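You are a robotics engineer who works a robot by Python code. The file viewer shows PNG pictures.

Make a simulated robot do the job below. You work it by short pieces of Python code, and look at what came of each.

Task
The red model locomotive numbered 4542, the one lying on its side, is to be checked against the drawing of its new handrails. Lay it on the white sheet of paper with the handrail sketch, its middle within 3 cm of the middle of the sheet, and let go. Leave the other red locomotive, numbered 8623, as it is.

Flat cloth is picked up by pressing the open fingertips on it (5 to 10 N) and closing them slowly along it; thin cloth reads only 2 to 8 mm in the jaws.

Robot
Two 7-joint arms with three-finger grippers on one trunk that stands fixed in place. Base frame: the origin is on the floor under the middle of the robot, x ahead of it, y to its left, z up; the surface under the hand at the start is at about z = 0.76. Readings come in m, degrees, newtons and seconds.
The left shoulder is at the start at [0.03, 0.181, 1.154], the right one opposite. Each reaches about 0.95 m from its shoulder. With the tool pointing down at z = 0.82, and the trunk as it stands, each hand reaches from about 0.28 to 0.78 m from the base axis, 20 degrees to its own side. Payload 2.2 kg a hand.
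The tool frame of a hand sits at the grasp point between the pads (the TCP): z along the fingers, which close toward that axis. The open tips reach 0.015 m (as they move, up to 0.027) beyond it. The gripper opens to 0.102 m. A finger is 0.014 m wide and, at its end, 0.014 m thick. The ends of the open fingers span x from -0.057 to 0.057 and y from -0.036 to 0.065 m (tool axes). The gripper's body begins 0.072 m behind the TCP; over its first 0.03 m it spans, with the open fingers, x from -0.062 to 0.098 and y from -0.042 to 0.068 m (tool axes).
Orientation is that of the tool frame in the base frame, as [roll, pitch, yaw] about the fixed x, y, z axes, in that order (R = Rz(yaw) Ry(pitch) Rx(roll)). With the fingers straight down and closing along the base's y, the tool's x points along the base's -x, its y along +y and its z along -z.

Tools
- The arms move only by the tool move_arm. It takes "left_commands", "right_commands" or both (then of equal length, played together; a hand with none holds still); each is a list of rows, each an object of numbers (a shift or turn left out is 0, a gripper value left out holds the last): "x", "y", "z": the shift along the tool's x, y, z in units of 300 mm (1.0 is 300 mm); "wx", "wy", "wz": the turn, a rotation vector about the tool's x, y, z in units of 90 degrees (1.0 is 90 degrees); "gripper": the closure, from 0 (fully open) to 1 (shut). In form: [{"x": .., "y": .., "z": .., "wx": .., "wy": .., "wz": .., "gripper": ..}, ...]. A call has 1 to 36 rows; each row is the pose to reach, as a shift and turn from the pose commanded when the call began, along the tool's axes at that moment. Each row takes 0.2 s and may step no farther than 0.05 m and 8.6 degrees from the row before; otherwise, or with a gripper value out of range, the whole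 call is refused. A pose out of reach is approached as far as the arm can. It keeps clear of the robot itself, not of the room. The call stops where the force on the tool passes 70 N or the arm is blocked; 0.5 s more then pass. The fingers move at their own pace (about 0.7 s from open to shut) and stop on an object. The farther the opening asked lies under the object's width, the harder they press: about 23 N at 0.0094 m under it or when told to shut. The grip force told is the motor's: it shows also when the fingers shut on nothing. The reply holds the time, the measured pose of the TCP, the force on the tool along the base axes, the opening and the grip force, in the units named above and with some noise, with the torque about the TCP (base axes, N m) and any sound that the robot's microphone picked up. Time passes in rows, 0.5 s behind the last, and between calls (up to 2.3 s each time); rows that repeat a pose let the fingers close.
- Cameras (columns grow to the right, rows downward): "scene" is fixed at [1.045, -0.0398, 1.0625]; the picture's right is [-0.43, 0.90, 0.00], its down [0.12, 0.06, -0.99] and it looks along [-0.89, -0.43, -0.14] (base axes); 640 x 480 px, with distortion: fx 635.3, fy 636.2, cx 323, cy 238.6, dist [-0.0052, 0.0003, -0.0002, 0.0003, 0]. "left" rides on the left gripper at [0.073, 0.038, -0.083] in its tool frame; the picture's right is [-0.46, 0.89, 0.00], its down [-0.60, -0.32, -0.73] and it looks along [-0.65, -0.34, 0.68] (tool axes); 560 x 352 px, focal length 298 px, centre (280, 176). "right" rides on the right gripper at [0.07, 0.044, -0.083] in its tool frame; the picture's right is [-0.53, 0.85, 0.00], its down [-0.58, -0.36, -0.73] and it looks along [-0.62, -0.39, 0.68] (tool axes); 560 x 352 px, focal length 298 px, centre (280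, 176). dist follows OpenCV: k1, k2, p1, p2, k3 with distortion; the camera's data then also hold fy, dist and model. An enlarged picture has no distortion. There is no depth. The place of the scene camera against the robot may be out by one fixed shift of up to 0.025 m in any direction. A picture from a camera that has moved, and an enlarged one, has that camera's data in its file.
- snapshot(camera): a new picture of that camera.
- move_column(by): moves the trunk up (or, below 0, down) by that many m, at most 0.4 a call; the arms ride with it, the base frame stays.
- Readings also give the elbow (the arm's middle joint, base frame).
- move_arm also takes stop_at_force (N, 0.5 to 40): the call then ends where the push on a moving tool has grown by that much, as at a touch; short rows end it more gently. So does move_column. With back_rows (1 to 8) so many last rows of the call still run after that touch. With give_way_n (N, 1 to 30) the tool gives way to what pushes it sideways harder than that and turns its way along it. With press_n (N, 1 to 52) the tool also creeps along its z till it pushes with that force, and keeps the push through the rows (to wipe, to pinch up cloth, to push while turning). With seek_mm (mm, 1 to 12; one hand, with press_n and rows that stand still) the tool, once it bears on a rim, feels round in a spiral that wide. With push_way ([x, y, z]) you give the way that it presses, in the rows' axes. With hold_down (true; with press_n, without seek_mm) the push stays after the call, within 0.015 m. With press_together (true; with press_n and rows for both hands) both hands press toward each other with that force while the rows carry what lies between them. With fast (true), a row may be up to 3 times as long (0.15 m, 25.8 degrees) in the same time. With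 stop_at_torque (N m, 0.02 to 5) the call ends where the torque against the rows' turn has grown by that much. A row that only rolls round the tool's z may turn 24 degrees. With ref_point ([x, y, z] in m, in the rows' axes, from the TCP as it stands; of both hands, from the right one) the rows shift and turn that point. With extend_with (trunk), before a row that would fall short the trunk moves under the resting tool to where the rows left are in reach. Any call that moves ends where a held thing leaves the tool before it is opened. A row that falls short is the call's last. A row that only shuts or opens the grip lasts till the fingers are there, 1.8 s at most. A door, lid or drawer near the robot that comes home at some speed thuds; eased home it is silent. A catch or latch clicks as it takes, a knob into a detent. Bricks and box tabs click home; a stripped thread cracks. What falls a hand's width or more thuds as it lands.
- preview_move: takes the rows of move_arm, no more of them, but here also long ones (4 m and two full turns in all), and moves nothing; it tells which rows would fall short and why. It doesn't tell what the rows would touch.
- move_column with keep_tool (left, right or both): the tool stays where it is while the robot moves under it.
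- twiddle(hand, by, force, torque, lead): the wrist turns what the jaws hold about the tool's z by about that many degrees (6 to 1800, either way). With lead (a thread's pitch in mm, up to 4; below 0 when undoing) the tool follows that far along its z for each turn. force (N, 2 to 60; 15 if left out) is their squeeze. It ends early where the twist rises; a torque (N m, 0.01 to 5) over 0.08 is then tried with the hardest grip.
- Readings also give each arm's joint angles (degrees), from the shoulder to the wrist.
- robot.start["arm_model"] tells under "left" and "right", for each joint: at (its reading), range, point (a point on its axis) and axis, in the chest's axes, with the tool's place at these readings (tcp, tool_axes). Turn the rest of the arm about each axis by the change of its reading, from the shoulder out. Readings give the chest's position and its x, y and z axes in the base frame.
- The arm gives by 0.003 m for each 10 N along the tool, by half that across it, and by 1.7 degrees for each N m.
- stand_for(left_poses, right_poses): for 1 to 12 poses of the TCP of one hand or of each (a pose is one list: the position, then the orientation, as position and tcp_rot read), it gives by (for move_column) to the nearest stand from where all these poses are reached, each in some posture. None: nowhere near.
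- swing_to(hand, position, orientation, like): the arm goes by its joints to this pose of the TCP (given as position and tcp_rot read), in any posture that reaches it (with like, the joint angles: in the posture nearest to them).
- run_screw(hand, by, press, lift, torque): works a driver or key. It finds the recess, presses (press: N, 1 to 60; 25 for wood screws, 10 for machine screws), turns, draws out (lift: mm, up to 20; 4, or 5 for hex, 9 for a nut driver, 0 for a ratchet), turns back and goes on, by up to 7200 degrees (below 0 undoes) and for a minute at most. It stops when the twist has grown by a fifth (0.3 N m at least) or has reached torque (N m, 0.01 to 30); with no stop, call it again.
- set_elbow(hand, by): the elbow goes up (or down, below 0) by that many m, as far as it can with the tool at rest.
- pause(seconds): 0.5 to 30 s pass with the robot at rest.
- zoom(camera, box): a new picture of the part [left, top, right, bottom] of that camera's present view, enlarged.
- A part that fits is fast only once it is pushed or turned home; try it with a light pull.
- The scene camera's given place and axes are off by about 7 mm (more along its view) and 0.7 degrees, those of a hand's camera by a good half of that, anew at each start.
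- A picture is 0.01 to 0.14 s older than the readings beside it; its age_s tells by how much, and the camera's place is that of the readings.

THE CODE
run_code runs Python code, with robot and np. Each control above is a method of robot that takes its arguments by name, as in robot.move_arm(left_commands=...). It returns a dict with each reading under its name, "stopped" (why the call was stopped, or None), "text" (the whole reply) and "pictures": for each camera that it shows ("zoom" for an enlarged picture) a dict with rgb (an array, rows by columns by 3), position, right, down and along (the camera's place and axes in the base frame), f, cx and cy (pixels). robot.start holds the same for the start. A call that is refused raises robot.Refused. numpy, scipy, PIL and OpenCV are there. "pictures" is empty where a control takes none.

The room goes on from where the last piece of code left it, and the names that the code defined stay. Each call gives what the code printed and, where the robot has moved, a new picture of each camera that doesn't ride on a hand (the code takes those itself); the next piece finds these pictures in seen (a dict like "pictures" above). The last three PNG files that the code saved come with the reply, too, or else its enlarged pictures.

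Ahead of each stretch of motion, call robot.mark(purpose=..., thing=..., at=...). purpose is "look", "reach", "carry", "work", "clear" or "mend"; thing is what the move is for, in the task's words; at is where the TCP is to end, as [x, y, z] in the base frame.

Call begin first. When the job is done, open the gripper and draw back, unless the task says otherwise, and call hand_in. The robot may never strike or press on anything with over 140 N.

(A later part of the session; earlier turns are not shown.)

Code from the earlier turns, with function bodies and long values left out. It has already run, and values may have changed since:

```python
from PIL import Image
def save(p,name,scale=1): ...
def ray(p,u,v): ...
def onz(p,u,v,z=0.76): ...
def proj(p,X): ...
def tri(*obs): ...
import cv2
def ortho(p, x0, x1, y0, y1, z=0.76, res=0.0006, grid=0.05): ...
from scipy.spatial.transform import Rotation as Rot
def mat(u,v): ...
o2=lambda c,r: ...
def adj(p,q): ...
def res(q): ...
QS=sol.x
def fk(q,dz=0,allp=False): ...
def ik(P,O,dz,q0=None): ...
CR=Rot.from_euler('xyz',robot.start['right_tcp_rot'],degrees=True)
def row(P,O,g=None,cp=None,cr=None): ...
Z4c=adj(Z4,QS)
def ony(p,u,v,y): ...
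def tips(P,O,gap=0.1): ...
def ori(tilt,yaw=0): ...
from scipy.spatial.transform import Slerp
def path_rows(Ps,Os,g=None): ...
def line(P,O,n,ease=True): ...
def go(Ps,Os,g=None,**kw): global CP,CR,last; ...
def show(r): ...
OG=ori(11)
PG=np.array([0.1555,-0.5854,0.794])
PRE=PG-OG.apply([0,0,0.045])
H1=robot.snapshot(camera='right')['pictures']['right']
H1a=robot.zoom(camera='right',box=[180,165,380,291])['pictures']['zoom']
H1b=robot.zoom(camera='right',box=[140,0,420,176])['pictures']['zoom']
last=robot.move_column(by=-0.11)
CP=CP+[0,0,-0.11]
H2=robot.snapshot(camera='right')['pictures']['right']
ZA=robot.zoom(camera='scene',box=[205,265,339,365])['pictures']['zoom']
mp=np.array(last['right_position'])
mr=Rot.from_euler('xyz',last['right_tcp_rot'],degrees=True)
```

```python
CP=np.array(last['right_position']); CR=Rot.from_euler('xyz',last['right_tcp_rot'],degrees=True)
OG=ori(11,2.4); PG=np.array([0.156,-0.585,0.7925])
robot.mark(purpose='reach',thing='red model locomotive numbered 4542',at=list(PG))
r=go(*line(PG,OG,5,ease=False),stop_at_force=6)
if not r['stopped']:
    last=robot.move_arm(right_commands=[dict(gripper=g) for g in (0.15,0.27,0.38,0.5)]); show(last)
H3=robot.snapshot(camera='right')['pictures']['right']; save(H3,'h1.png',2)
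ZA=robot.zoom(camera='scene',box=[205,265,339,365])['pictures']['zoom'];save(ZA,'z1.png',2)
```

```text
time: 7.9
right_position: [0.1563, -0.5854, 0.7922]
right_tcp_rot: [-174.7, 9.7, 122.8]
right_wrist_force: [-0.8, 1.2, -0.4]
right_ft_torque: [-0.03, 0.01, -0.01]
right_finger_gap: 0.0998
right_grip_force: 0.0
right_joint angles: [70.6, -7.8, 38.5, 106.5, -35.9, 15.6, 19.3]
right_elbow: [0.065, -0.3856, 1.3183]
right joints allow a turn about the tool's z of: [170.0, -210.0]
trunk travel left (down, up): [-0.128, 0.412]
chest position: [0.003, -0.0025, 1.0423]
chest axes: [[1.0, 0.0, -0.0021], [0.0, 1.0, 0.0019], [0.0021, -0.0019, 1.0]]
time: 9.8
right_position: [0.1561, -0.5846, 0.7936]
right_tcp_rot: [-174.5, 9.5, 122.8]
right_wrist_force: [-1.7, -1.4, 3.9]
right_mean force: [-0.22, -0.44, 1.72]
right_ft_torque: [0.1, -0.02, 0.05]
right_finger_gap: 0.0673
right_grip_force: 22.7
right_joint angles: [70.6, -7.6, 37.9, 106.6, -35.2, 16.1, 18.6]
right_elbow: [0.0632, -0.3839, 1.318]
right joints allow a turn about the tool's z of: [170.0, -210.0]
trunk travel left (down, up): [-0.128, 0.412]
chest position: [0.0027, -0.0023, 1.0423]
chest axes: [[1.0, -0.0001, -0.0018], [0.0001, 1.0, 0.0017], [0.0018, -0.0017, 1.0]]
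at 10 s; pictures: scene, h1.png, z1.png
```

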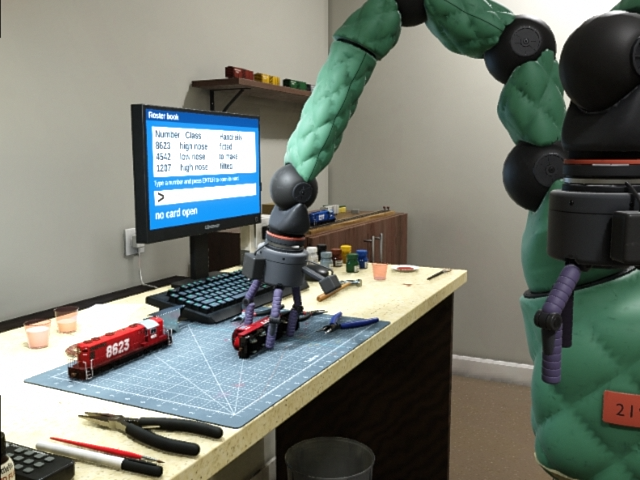

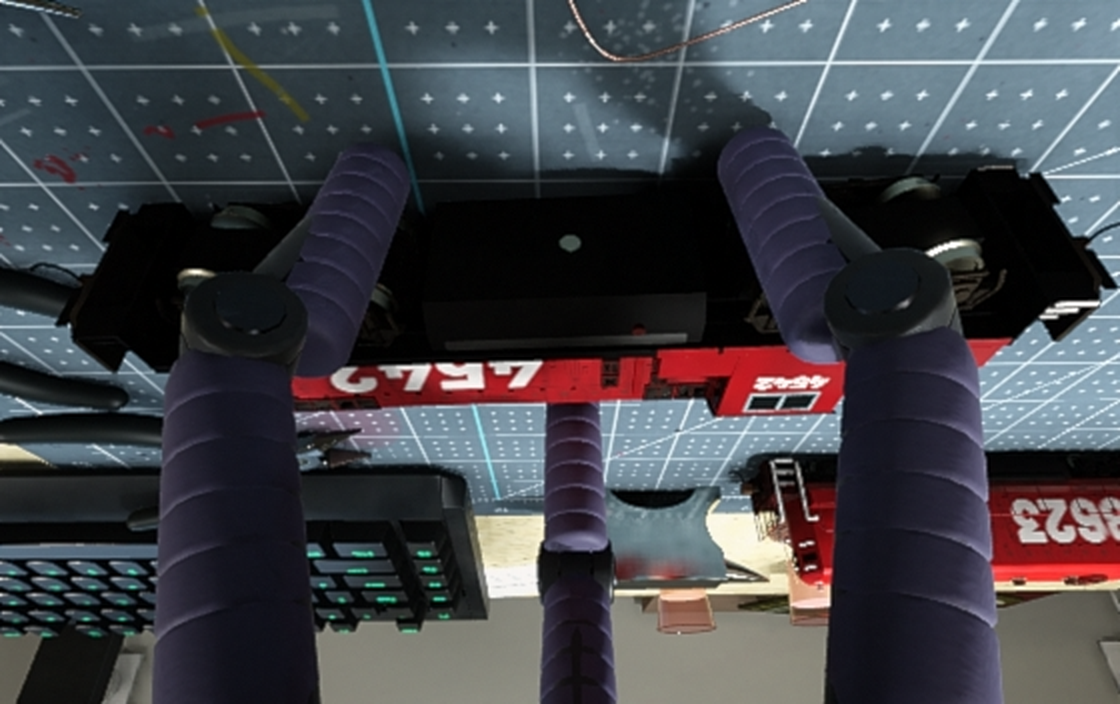

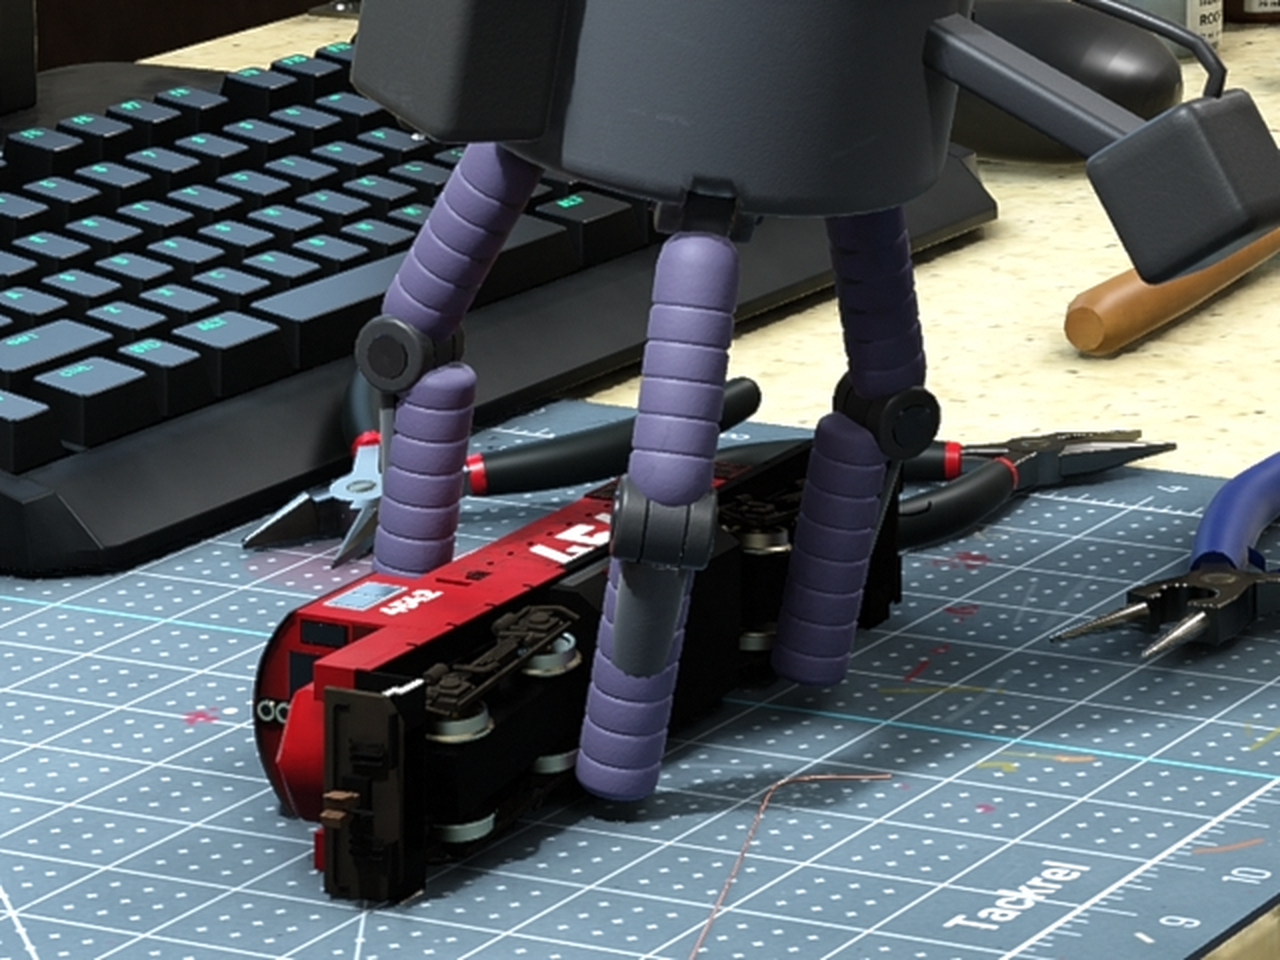

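```python
def bez(ctrl,O,n,ease=0.7):
    from math import comb
    ctrl=[CP]+[np.array(c) for c in ctrl]; m=len(ctrl)-1
    u=np.linspace(0,1,400); C=sum(comb(m,i)*((1-u)**(m-i)*u**i)[:,None]*ctrl[i] for i in range(m+1))
    l=np.r_[0,np.cumsum(np.linalg.norm(np.diff(C,axis=0),axis=1))]; l/=l[-1]
    s=np.arange(1,n+1)/n; s=np.minimum((1-ease)*s+ease*(3*s**2-2*s**3),1)
    sl=Slerp([0,1],Rot.concatenate([CR,O]))
    return [np.array([np.interp(k,l,C[:,j]) for j in range(3)]) for k in s],[sl(k) for k in s]
robot.mark(purpose='carry',thing='red model locomotive numbered 4542',at=[0.114,-0.966,0.791])
r=go(*bez([[0.156,-0.585,0.84],[0.155,-0.625,0.862]],ori(12,3),6))
H4=robot.snapshot(camera='right')['pictures']['right']; save(H4,'h1.png',2)
ZA=robot.zoom(camera='scene',box=[185,225,319,325])['pictures']['zoom'];save(ZA,'z1.png',2)
```

```text
time: 11.5
right_position: [0.155, -0.6251, 0.8612]
right_tcp_rot: [-174.2, 10.3, 123.2]
right_wrist_force: [0.4, 0.3, -3.0]
right_ft_torque: [0.03, 0.02, 0.04]
right_finger_gap: 0.0664
right_grip_force: 21.3
right_joint angles: [71.4, -7.8, 27.2, 106.6, -21.8, 24.6, 3.2]
right_elbow: [0.0523, -0.3657, 1.3499]
right joints allow a turn about the tool's z of: [170.0, -180.0]
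trunk travel left (down, up): [-0.128, 0.412]
chest position: [0.002, -0.0026, 1.0425]
chest axes: [[1.0, 0.0, -0.0021], [0.0, 1.0, 0.0023], [0.0021, -0.0023, 1.0]]
at 11 s; pictures: scene, h1.png, z1.png
```

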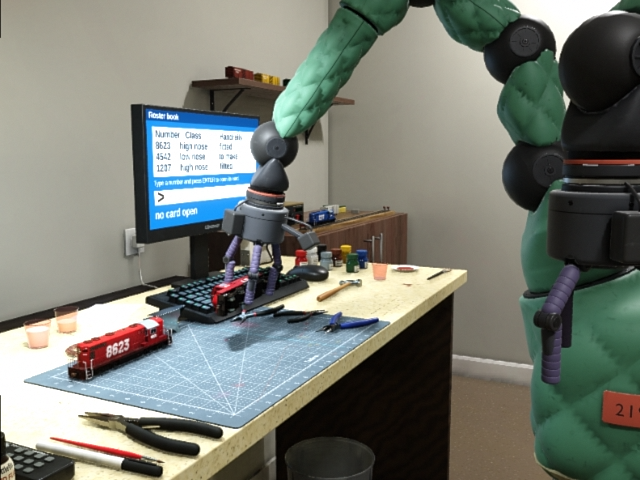

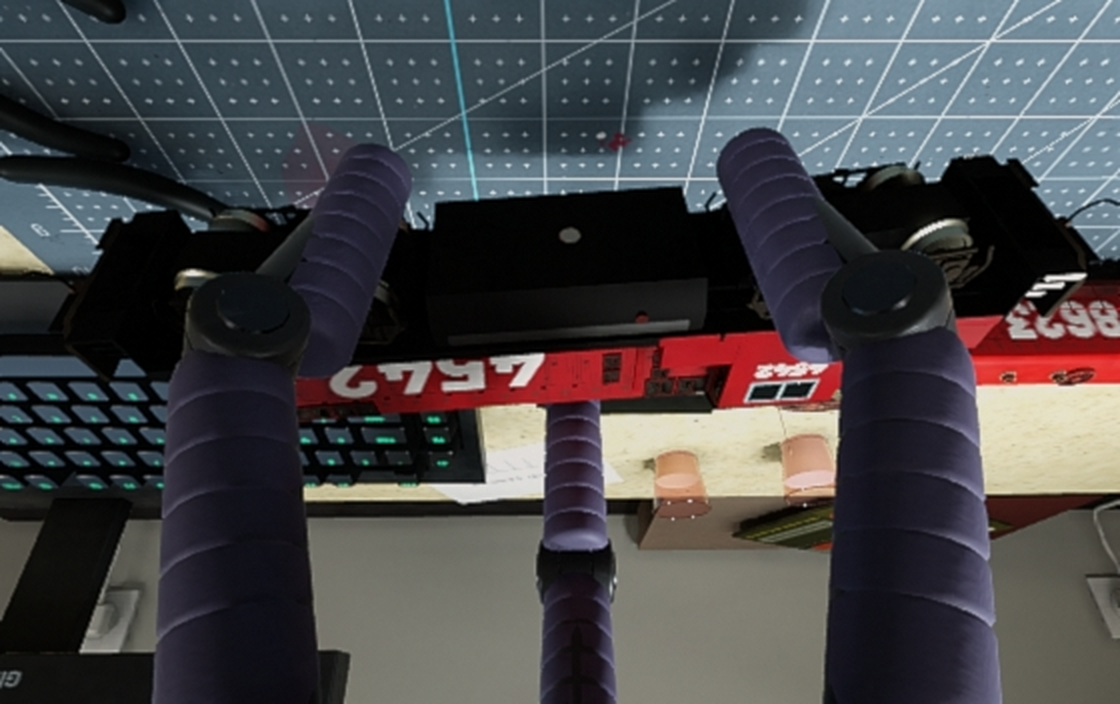

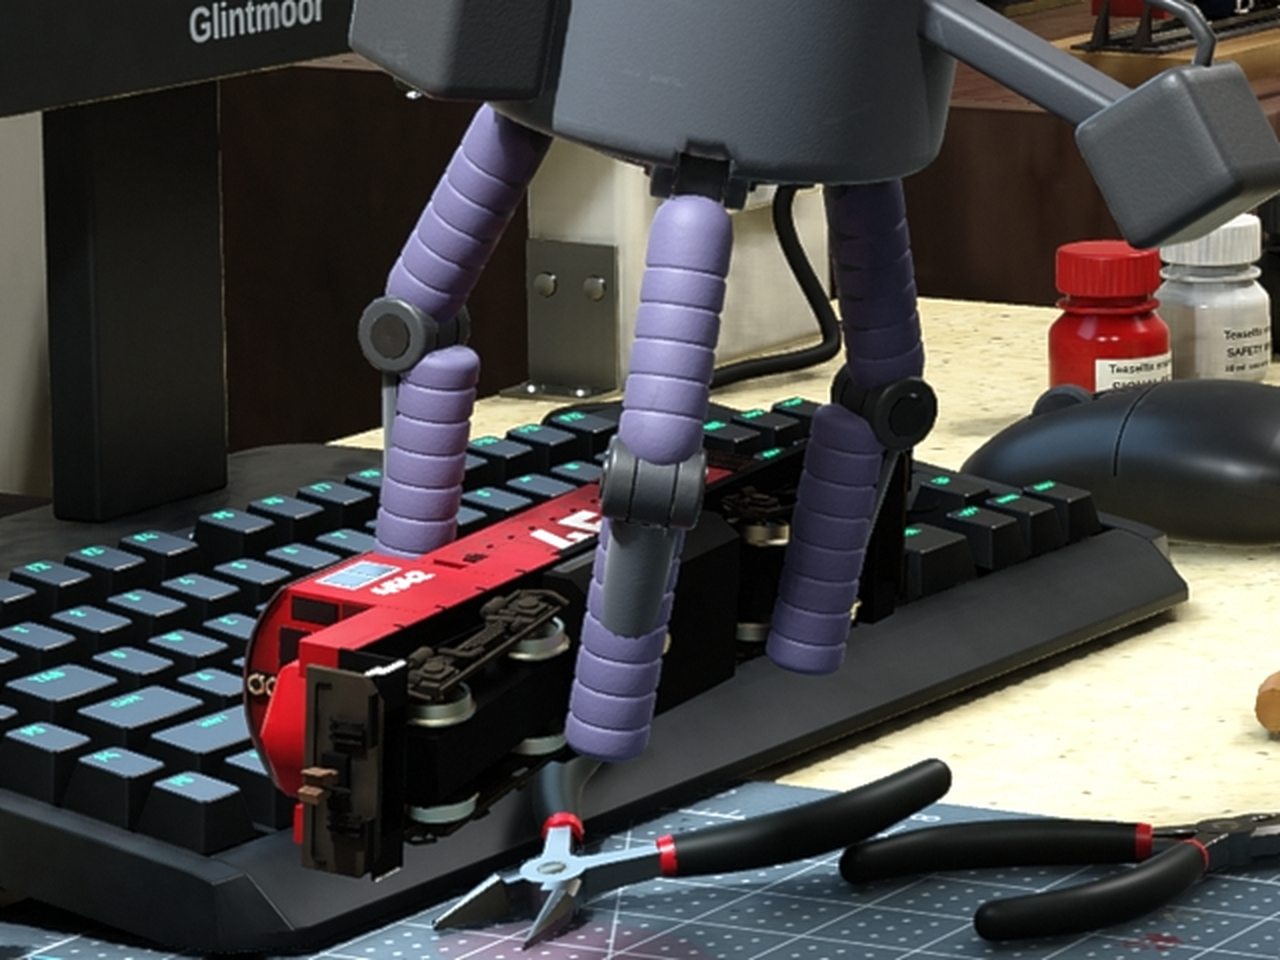

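```python
rr=robot.snapshot(camera='right'); H5=rr['pictures']['right']
a=cv2.cvtColor(np.asarray(H4['rgb']).astype(np.uint8),cv2.COLOR_RGB2GRAY).astype(np.float32);b=cv2.cvtColor(np.asarray(H5['rgb']).astype(np.uint8),cv2.COLOR_RGB2GRAY).astype(np.float32)
print(rr['text'][:200],cv2.phaseCorrelate(a[165:205,350:420],b[165:205,350:420]),cv2.phaseCorrelate(a[170:208,160:280],b[170:208,160:280]))
OP=ori(17.5,20); PP=np.array([0.111,-0.966,0.791])
Ps,Os=bez([[0.15,-0.70,0.89],[0.125,-0.93,0.885],[0.112,-0.962,0.885],PP+[0,0,0.016]],OP,20)
pp=CP
for P,O in zip(Ps,Os): print(P,round(np.linalg.norm(P-pp),3)); pp=P
print(robot.preview_move(right_commands=path_rows(Ps+[PP-[0,0,0.008]],Os+[OP]))['text'])
```

```text
taken ((0.019879022835716853, 0.0070895866162423715), 0.9791586115128464) ((-0.022602127375932923, -0.01051191402137519), 1.0030674523115157)
[ 0.1545 -0.6323  0.8645] 0.008
[ 0.1536 -0.6433  0.8674] 0.011
[ 0.1524 -0.6576  0.8704] 0.015
[ 0.1508 -0.6748  0.8732] 0.017
[ 0.1489 -0.6945  0.8757] 0.02
[ 0.1467 -0.7162  0.8779] 0.022
[ 0.1442 -0.7396  0.8796] 0.024
[ 0.1415 -0.7642  0.8809] 0.025
[ 0.1385 -0.7896  0.8816] 0.026
[ 0.1354 -0.8154  0.8818] 0.026
[ 0.132  -0.8412  0.8812] 0.026
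[ 0.1286 -0.8665  0.8797] 0.026
[ 0.1251 -0.8909  0.877 ] 0.025
[ 0.1215 -0.9138  0.8726] 0.024
[ 0.118  -0.9342  0.8654] 0.022
[ 0.1149 -0.9503  0.8544] 0.02
[ 0.1127 -0.9599  0.84  ] 0.017
[ 0.1116 -0.964   0.826 ] 0.015
[ 0.1112 -0.9655  0.8147] 0.011
[ 0.111 -0.966  0.807] 0.008
every row is in reach
at 11 s; pictures: scene
```

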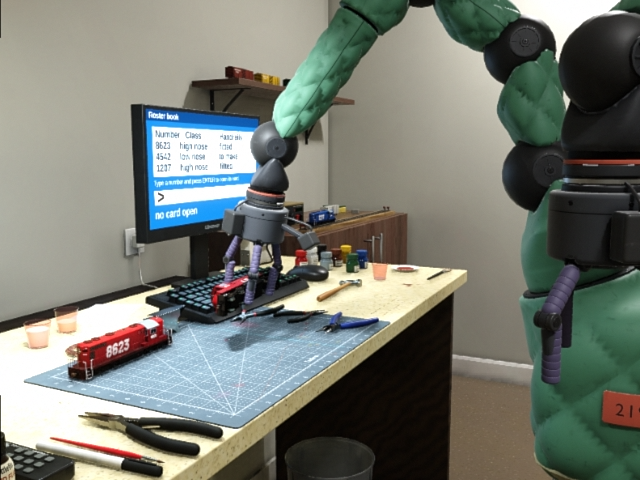

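```python
OP=Rot.from_euler('z',20,degrees=True)*Rot.from_euler('y',-1.5,degrees=True)*ori(18,0)
Ps,Os=bez([[0.155,-0.70,0.888],[0.148,-0.93,0.883],[0.114,-0.962,0.875],PP+[0,0,0.018]],OP,20)
print(np.array(Ps[-9:]))
pv=robot.preview_move(right_commands=path_rows(Ps+[PP-[0,0,0.008]],Os+[OP]))['text'];print(pv)
if pv.startswith('every'):
    robot.mark(purpose='carry',thing='red model locomotive numbered 4542',at=list(PP))
    r=go(Ps,Os)
    H6=robot.snapshot(camera='right')['pictures']['right']; save(H6,'h1.png',2)
    ZB=robot.zoom(camera='scene',box=[45,230,205,350])['pictures']['zoom'];save(ZB,'z1.png',2)
```

```text
[[ 0.1393 -0.8645  0.8762]
 [ 0.1354 -0.8885  0.8734]
 [ 0.1309 -0.9109  0.869 ]
 [ 0.126  -0.931   0.8626]
 [ 0.1207 -0.9474  0.8532]
 [ 0.116  -0.9582  0.8407]
 [ 0.113  -0.9634  0.8276]
 [ 0.1115 -0.9654  0.8166]
 [ 0.111  -0.966   0.809 ]]
every row is in reach
time: 16.5
right_position: [0.1105, -0.9662, 0.8087]
right_tcp_rot: [-172.4, 16.5, 140.7]
right_wrist_force: [0.0, 0.2, -3.7]
right_ft_torque: [0.06, 0.02, 0.01]
right_finger_gap: 0.0664
right_grip_force: 21.1
right_joint angles: [86.0, 59.8, -2.9, 27.9, 6.3, 58.2, -48.5]
right_elbow: [0.0558, -0.5577, 1.0841]
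right joints allow a turn about the tool's z of: [220.0, -120.0]
trunk travel left (down, up): [-0.128, 0.412]
chest position: [0.0023, -0.004, 1.0429]
chest axes: [[1.0, 0.0, -0.002], [0.0, 1.0, 0.0036], [0.002, -0.0036, 1.0]]
at 17 s; pictures: scene, h1.png, z1.png
```

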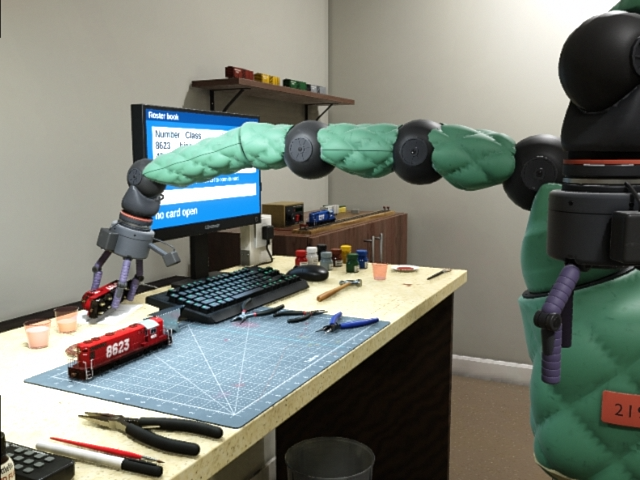

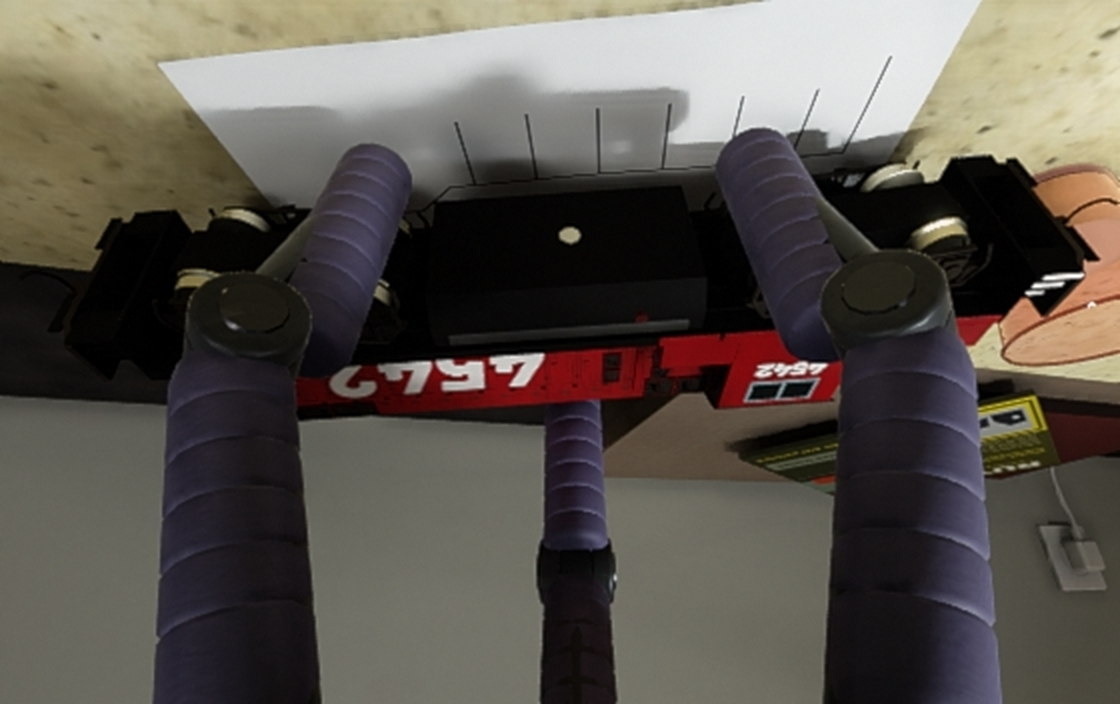

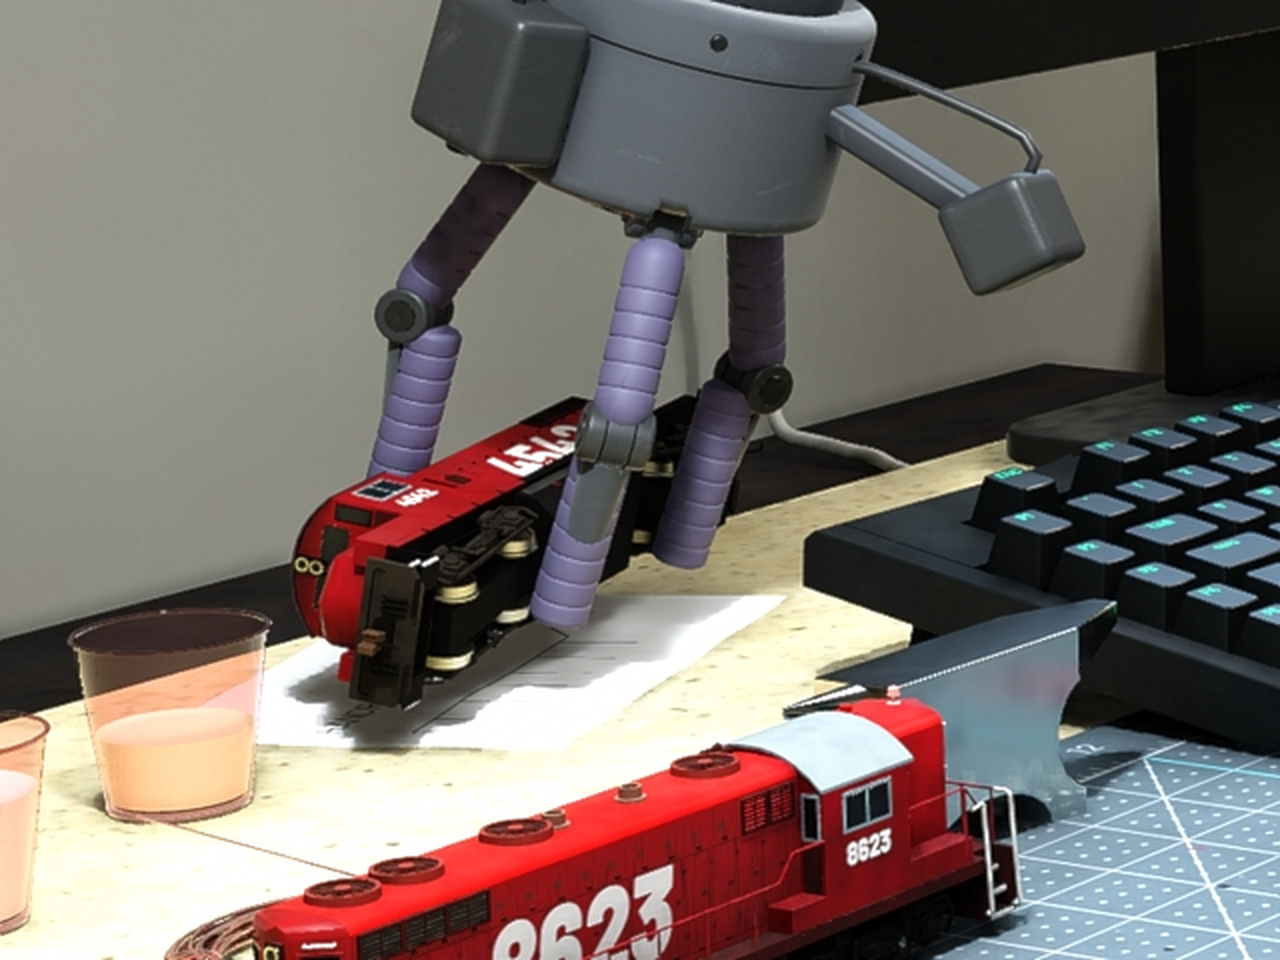

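```python
for z in (0.758,0.7605): print(z,onz(H6,159/2,63/2,z),onz(H6,890/2,57/2,z),onz(H6,844/2,151/2,z))
ZBc=adj(ZB,QS)
print(tri((H6,159/2,63/2),(ZBc,788/2,596/2)))
print('nose step',tri((H6,1070/2,277/2),(ZBc,425/2,563/2)))
robot.mark(purpose='carry',thing='red model locomotive numbered 4542',at=list(PP))
r=go(*line(PP-[0,0,0.007],OP,10,ease=False),stop_at_force=3.5)
H7=robot.snapshot(camera='right')['pictures']['right']; save(H7,'h1.png',2)
ZB=robot.zoom(camera='scene',box=[45,230,205,350])['pictures']['zoom'];save(ZB,'z1.png',2)
```

```text
0.758 [ 0.0309 -0.968   0.758 ] [ 0.1703 -0.9276  0.758 ] [ 0.1803 -0.9522  0.758 ]
0.7605 [ 0.032  -0.9656  0.7605] [ 0.1681 -0.9262  0.7605] [ 0.1778 -0.9501  0.7605]
(array([ 0.0329, -0.9635,  0.7625]), [np.float64(7.621590711410113e-05), np.float64(7.621590711413659e-05)])
nose step (array([ 0.1925, -0.9267,  0.8081]), [np.float64(0.00024361662206541287), np.float64(0.00024361662206553972)])
time: 18.6
right_position: [0.1096, -0.9664, 0.7955]
right_tcp_rot: [-172.4, 16.6, 140.7]
right_wrist_force: [0.3, 0.3, -0.7]
right_ft_torque: [0.1, -0.11, 0.0]
right_finger_gap: 0.0664
right_grip_force: 20.7
right_joint angles: [86.0, 61.3, -2.9, 27.1, 6.5, 57.5, -48.7]
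right_elbow: [0.0543, -0.5587, 1.0741]
right joints allow a turn about the tool's z of: [220.0, -120.0]
trunk travel left (down, up): [-0.128, 0.412]
chest position: [0.0022, -0.0039, 1.0429]
chest axes: [[1.0, 0.0, -0.002], [0.0, 1.0, 0.0034], [0.002, -0.0034, 1.0]]
stopped in row 8 (right hand): the force on the tool changed by as much as was asked; the commanded pose now lies on the row's line, as far along as the tool got
at 19 s; pictures: scene, h1.png, z1.png
```

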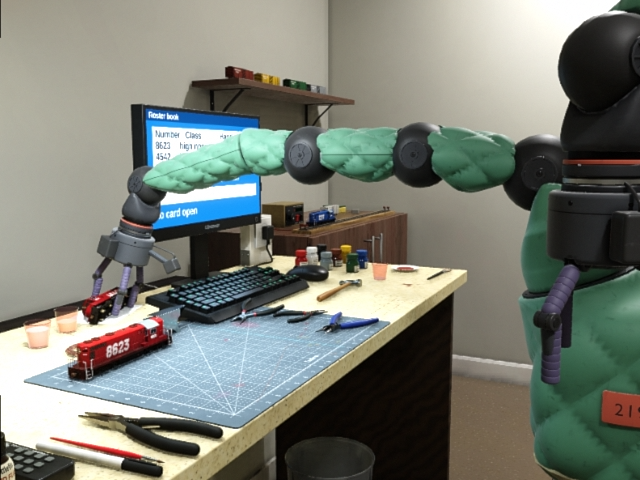

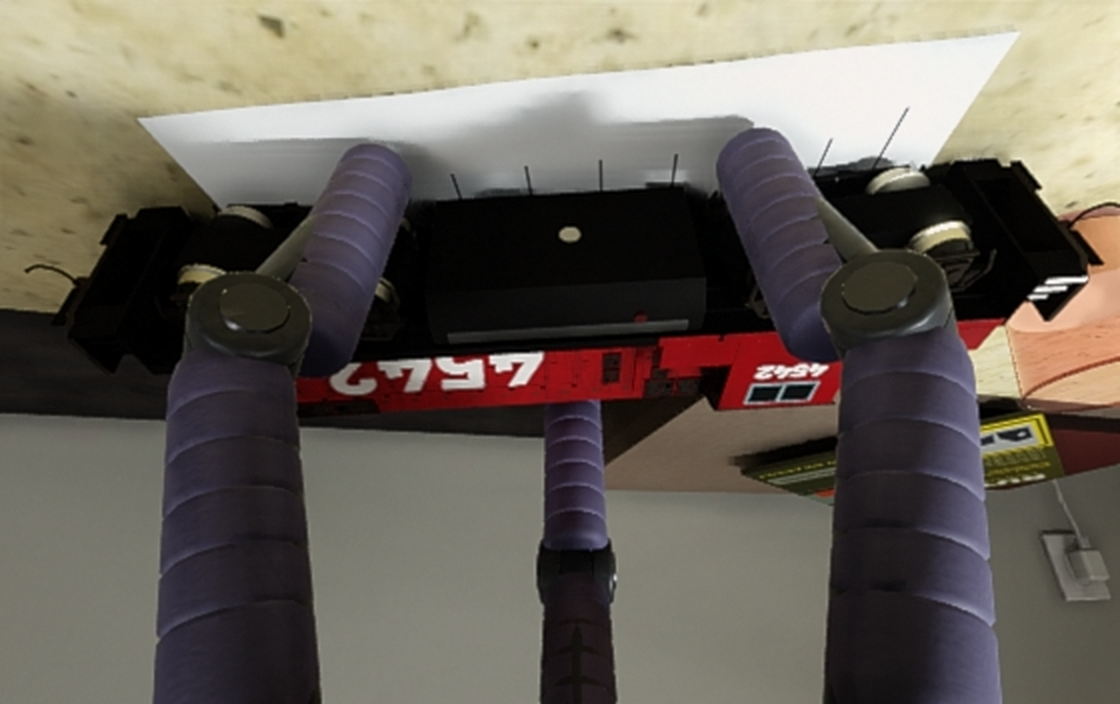

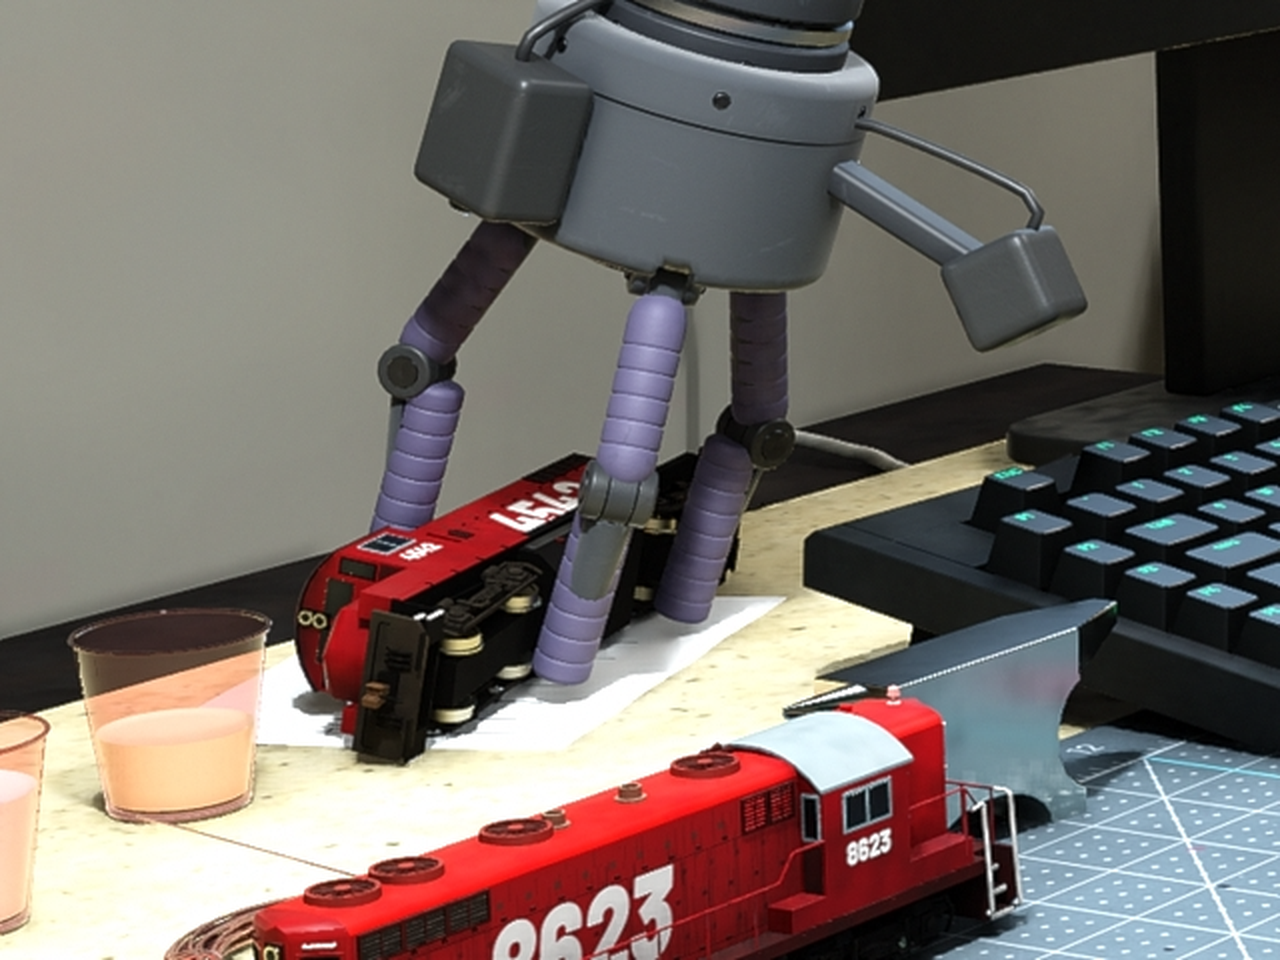

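```python
PE=np.array([0.115,-0.87,0.94])
robot.mark(purpose='clear',thing='red model locomotive numbered 4542',at=list(PE))
last=robot.move_arm(right_commands=[dict(gripper=g) for g in (0.35,0.3,0.2,0.0)]); show(last)
r=go(*bez([CP+[-0.005,0.015,0.075],PE],OP,9))
H8=robot.snapshot(camera='right')['pictures']['right']; save(H8,'h1.png',2)
ZB=robot.zoom(camera='scene',box=[15,265,175,385])['pictures']['zoom'];save(ZB,'z1.png',2)
```

```text
time: 20.0
right_position: [0.1097, -0.9661, 0.7937]
right_tcp_rot: [-172.2, 16.2, 140.7]
right_wrist_force: [0.4, 0.8, -0.6]
right_mean force: [-0.1, 0.01, -0.5]
right_ft_torque: [0.0, 0.02, 0.01]
right_finger_gap: 0.0996
right_grip_force: 0.2
right_joint angles: [85.9, 61.4, -2.9, 27.1, 6.0, 57.5, -48.4]
right_elbow: [0.0537, -0.5592, 1.0716]
right joints allow a turn about the tool's z of: [220.0, -120.0]
trunk travel left (down, up): [-0.128, 0.412]
chest position: [0.0023, -0.0037, 1.0429]
chest axes: [[1.0, 0.0, -0.002], [0.0, 1.0, 0.0032], [0.002, -0.0032, 1.0]]
time: 22.8
right_position: [0.1177, -0.8703, 0.9399]
right_tcp_rot: [-172.2, 16.2, 140.7]
right_wrist_force: [0.5, -0.7, -0.7]
right_ft_torque: [0.0, -0.01, -0.01]
right_finger_gap: 0.0996
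right_grip_force: 0.2
right_joint angles: [84.2, 21.6, 9.6, 63.7, 5.4, 48.1, -47.4]
right_elbow: [0.0517, -0.4758, 1.2716]
right joints allow a turn about the tool's z of: [220.0, -120.0]
trunk travel left (down, up): [-0.128, 0.412]
chest position: [0.001, -0.0037, 1.0431]
chest axes: [[1.0, 0.0, -0.002], [0.0, 1.0, 0.0028], [0.002, -0.0028, 1.0]]
at 23 s; pictures: scene, h1.png, z1.png
```

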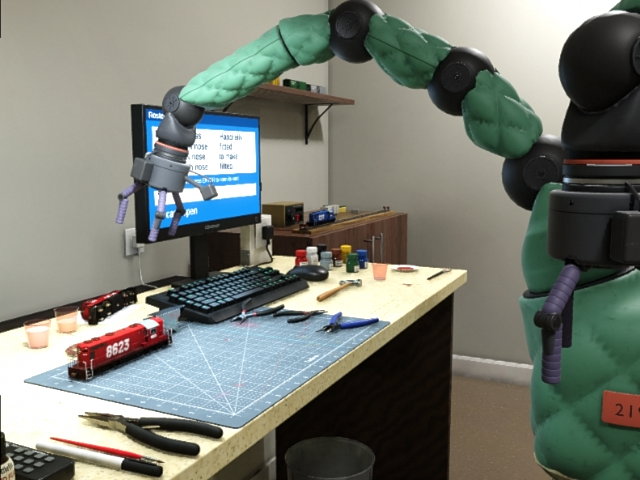

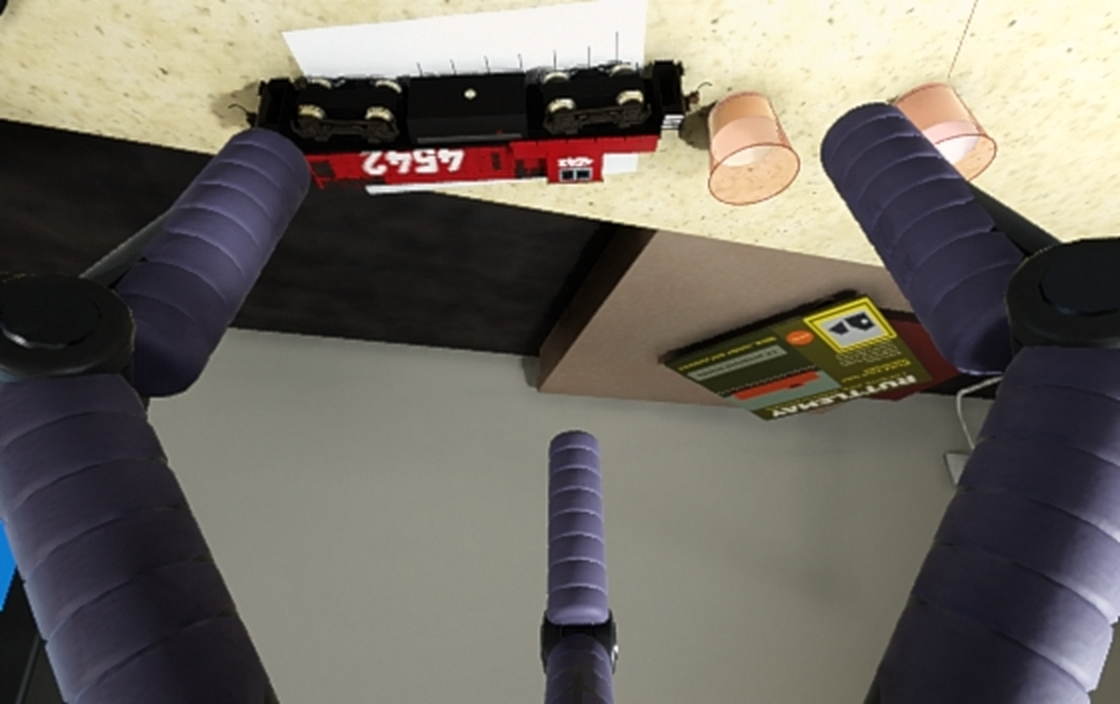

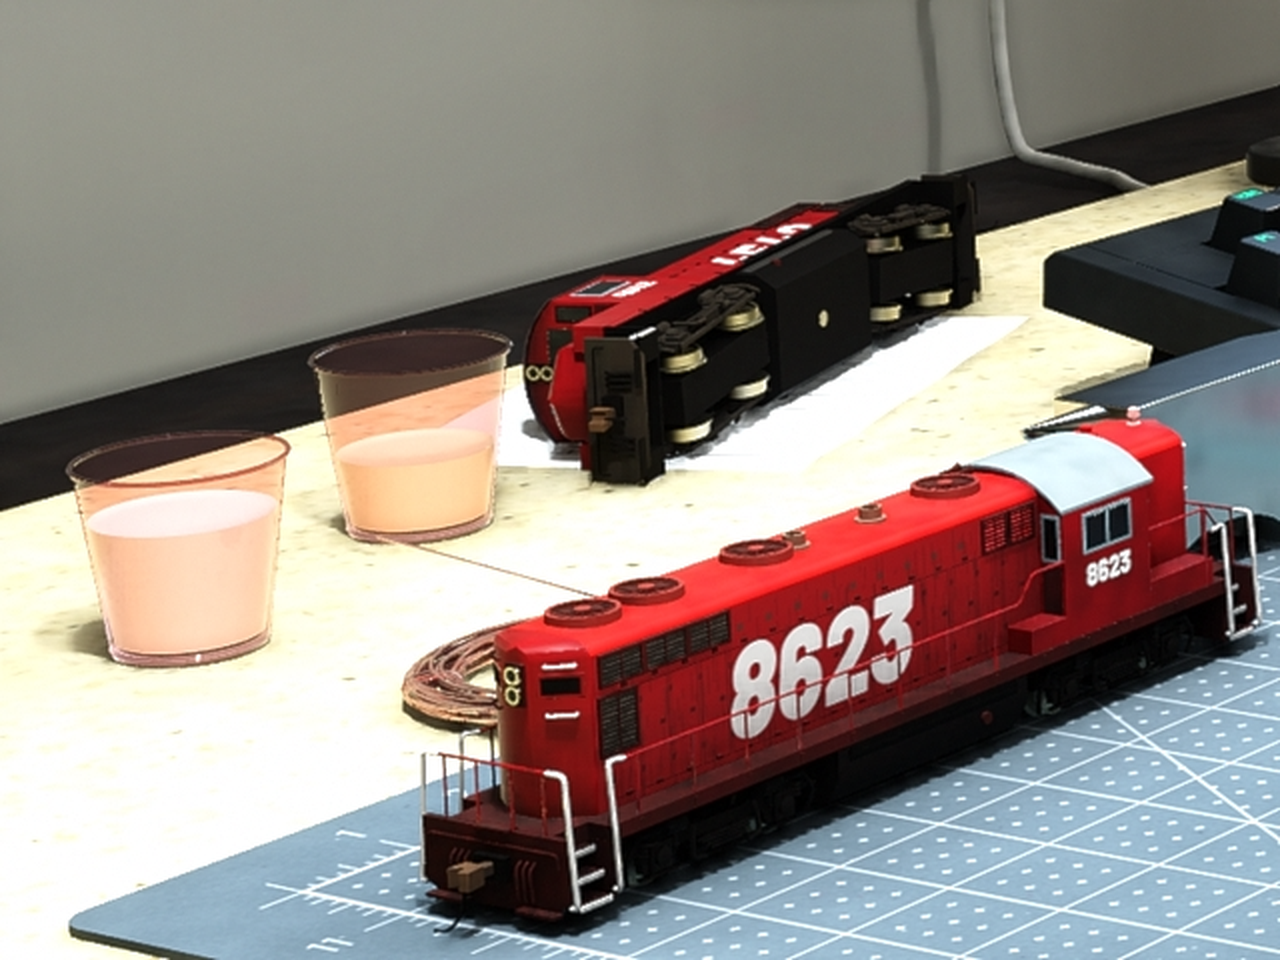

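```python
ZBc=adj(ZB,QS)
scr,e=tri((H8,470/2,94/2),(ZBc,823/2,318/2)); print(scr,e)
c1=onz(H8,282/2,32/2,0.7615);c3=onz(H8,637/2,172/2,0.7615);c4=onz(H8,369/2,194/2,0.7615)
mid=(c1+c3)/2; print(c1,c3,c4,mid)
ax=onz(H8,630/2,97/2,0.787)-onz(H8,311/2,111/2,0.787); ax/=np.linalg.norm(ax)
lm=scr+0.020*np.array([ax[1],-ax[0],0]); print('loco middle',lm,'yaw',np.degrees(np.arctan2(ax[1],ax[0])),'off',np.linalg.norm((lm-mid)[:2]))
```

```text
[ 0.1099 -0.9591  0.7789] [np.float64(0.0005223851261870259), np.float64(0.0005223851261872594)]
[ 0.0313 -0.9634  0.7615] [ 0.2105 -1.0017  0.7615] [ 0.0686 -1.0587  0.7615] [ 0.1209 -0.9825  0.7615]
loco middle [ 0.1163 -0.978   0.7789] yaw 18.70133762100629 off 0.00643880443037748
at 23 s; pictures: none, as the robot has not moved
```

Request:
hand_in()

```text
Handed in.
```

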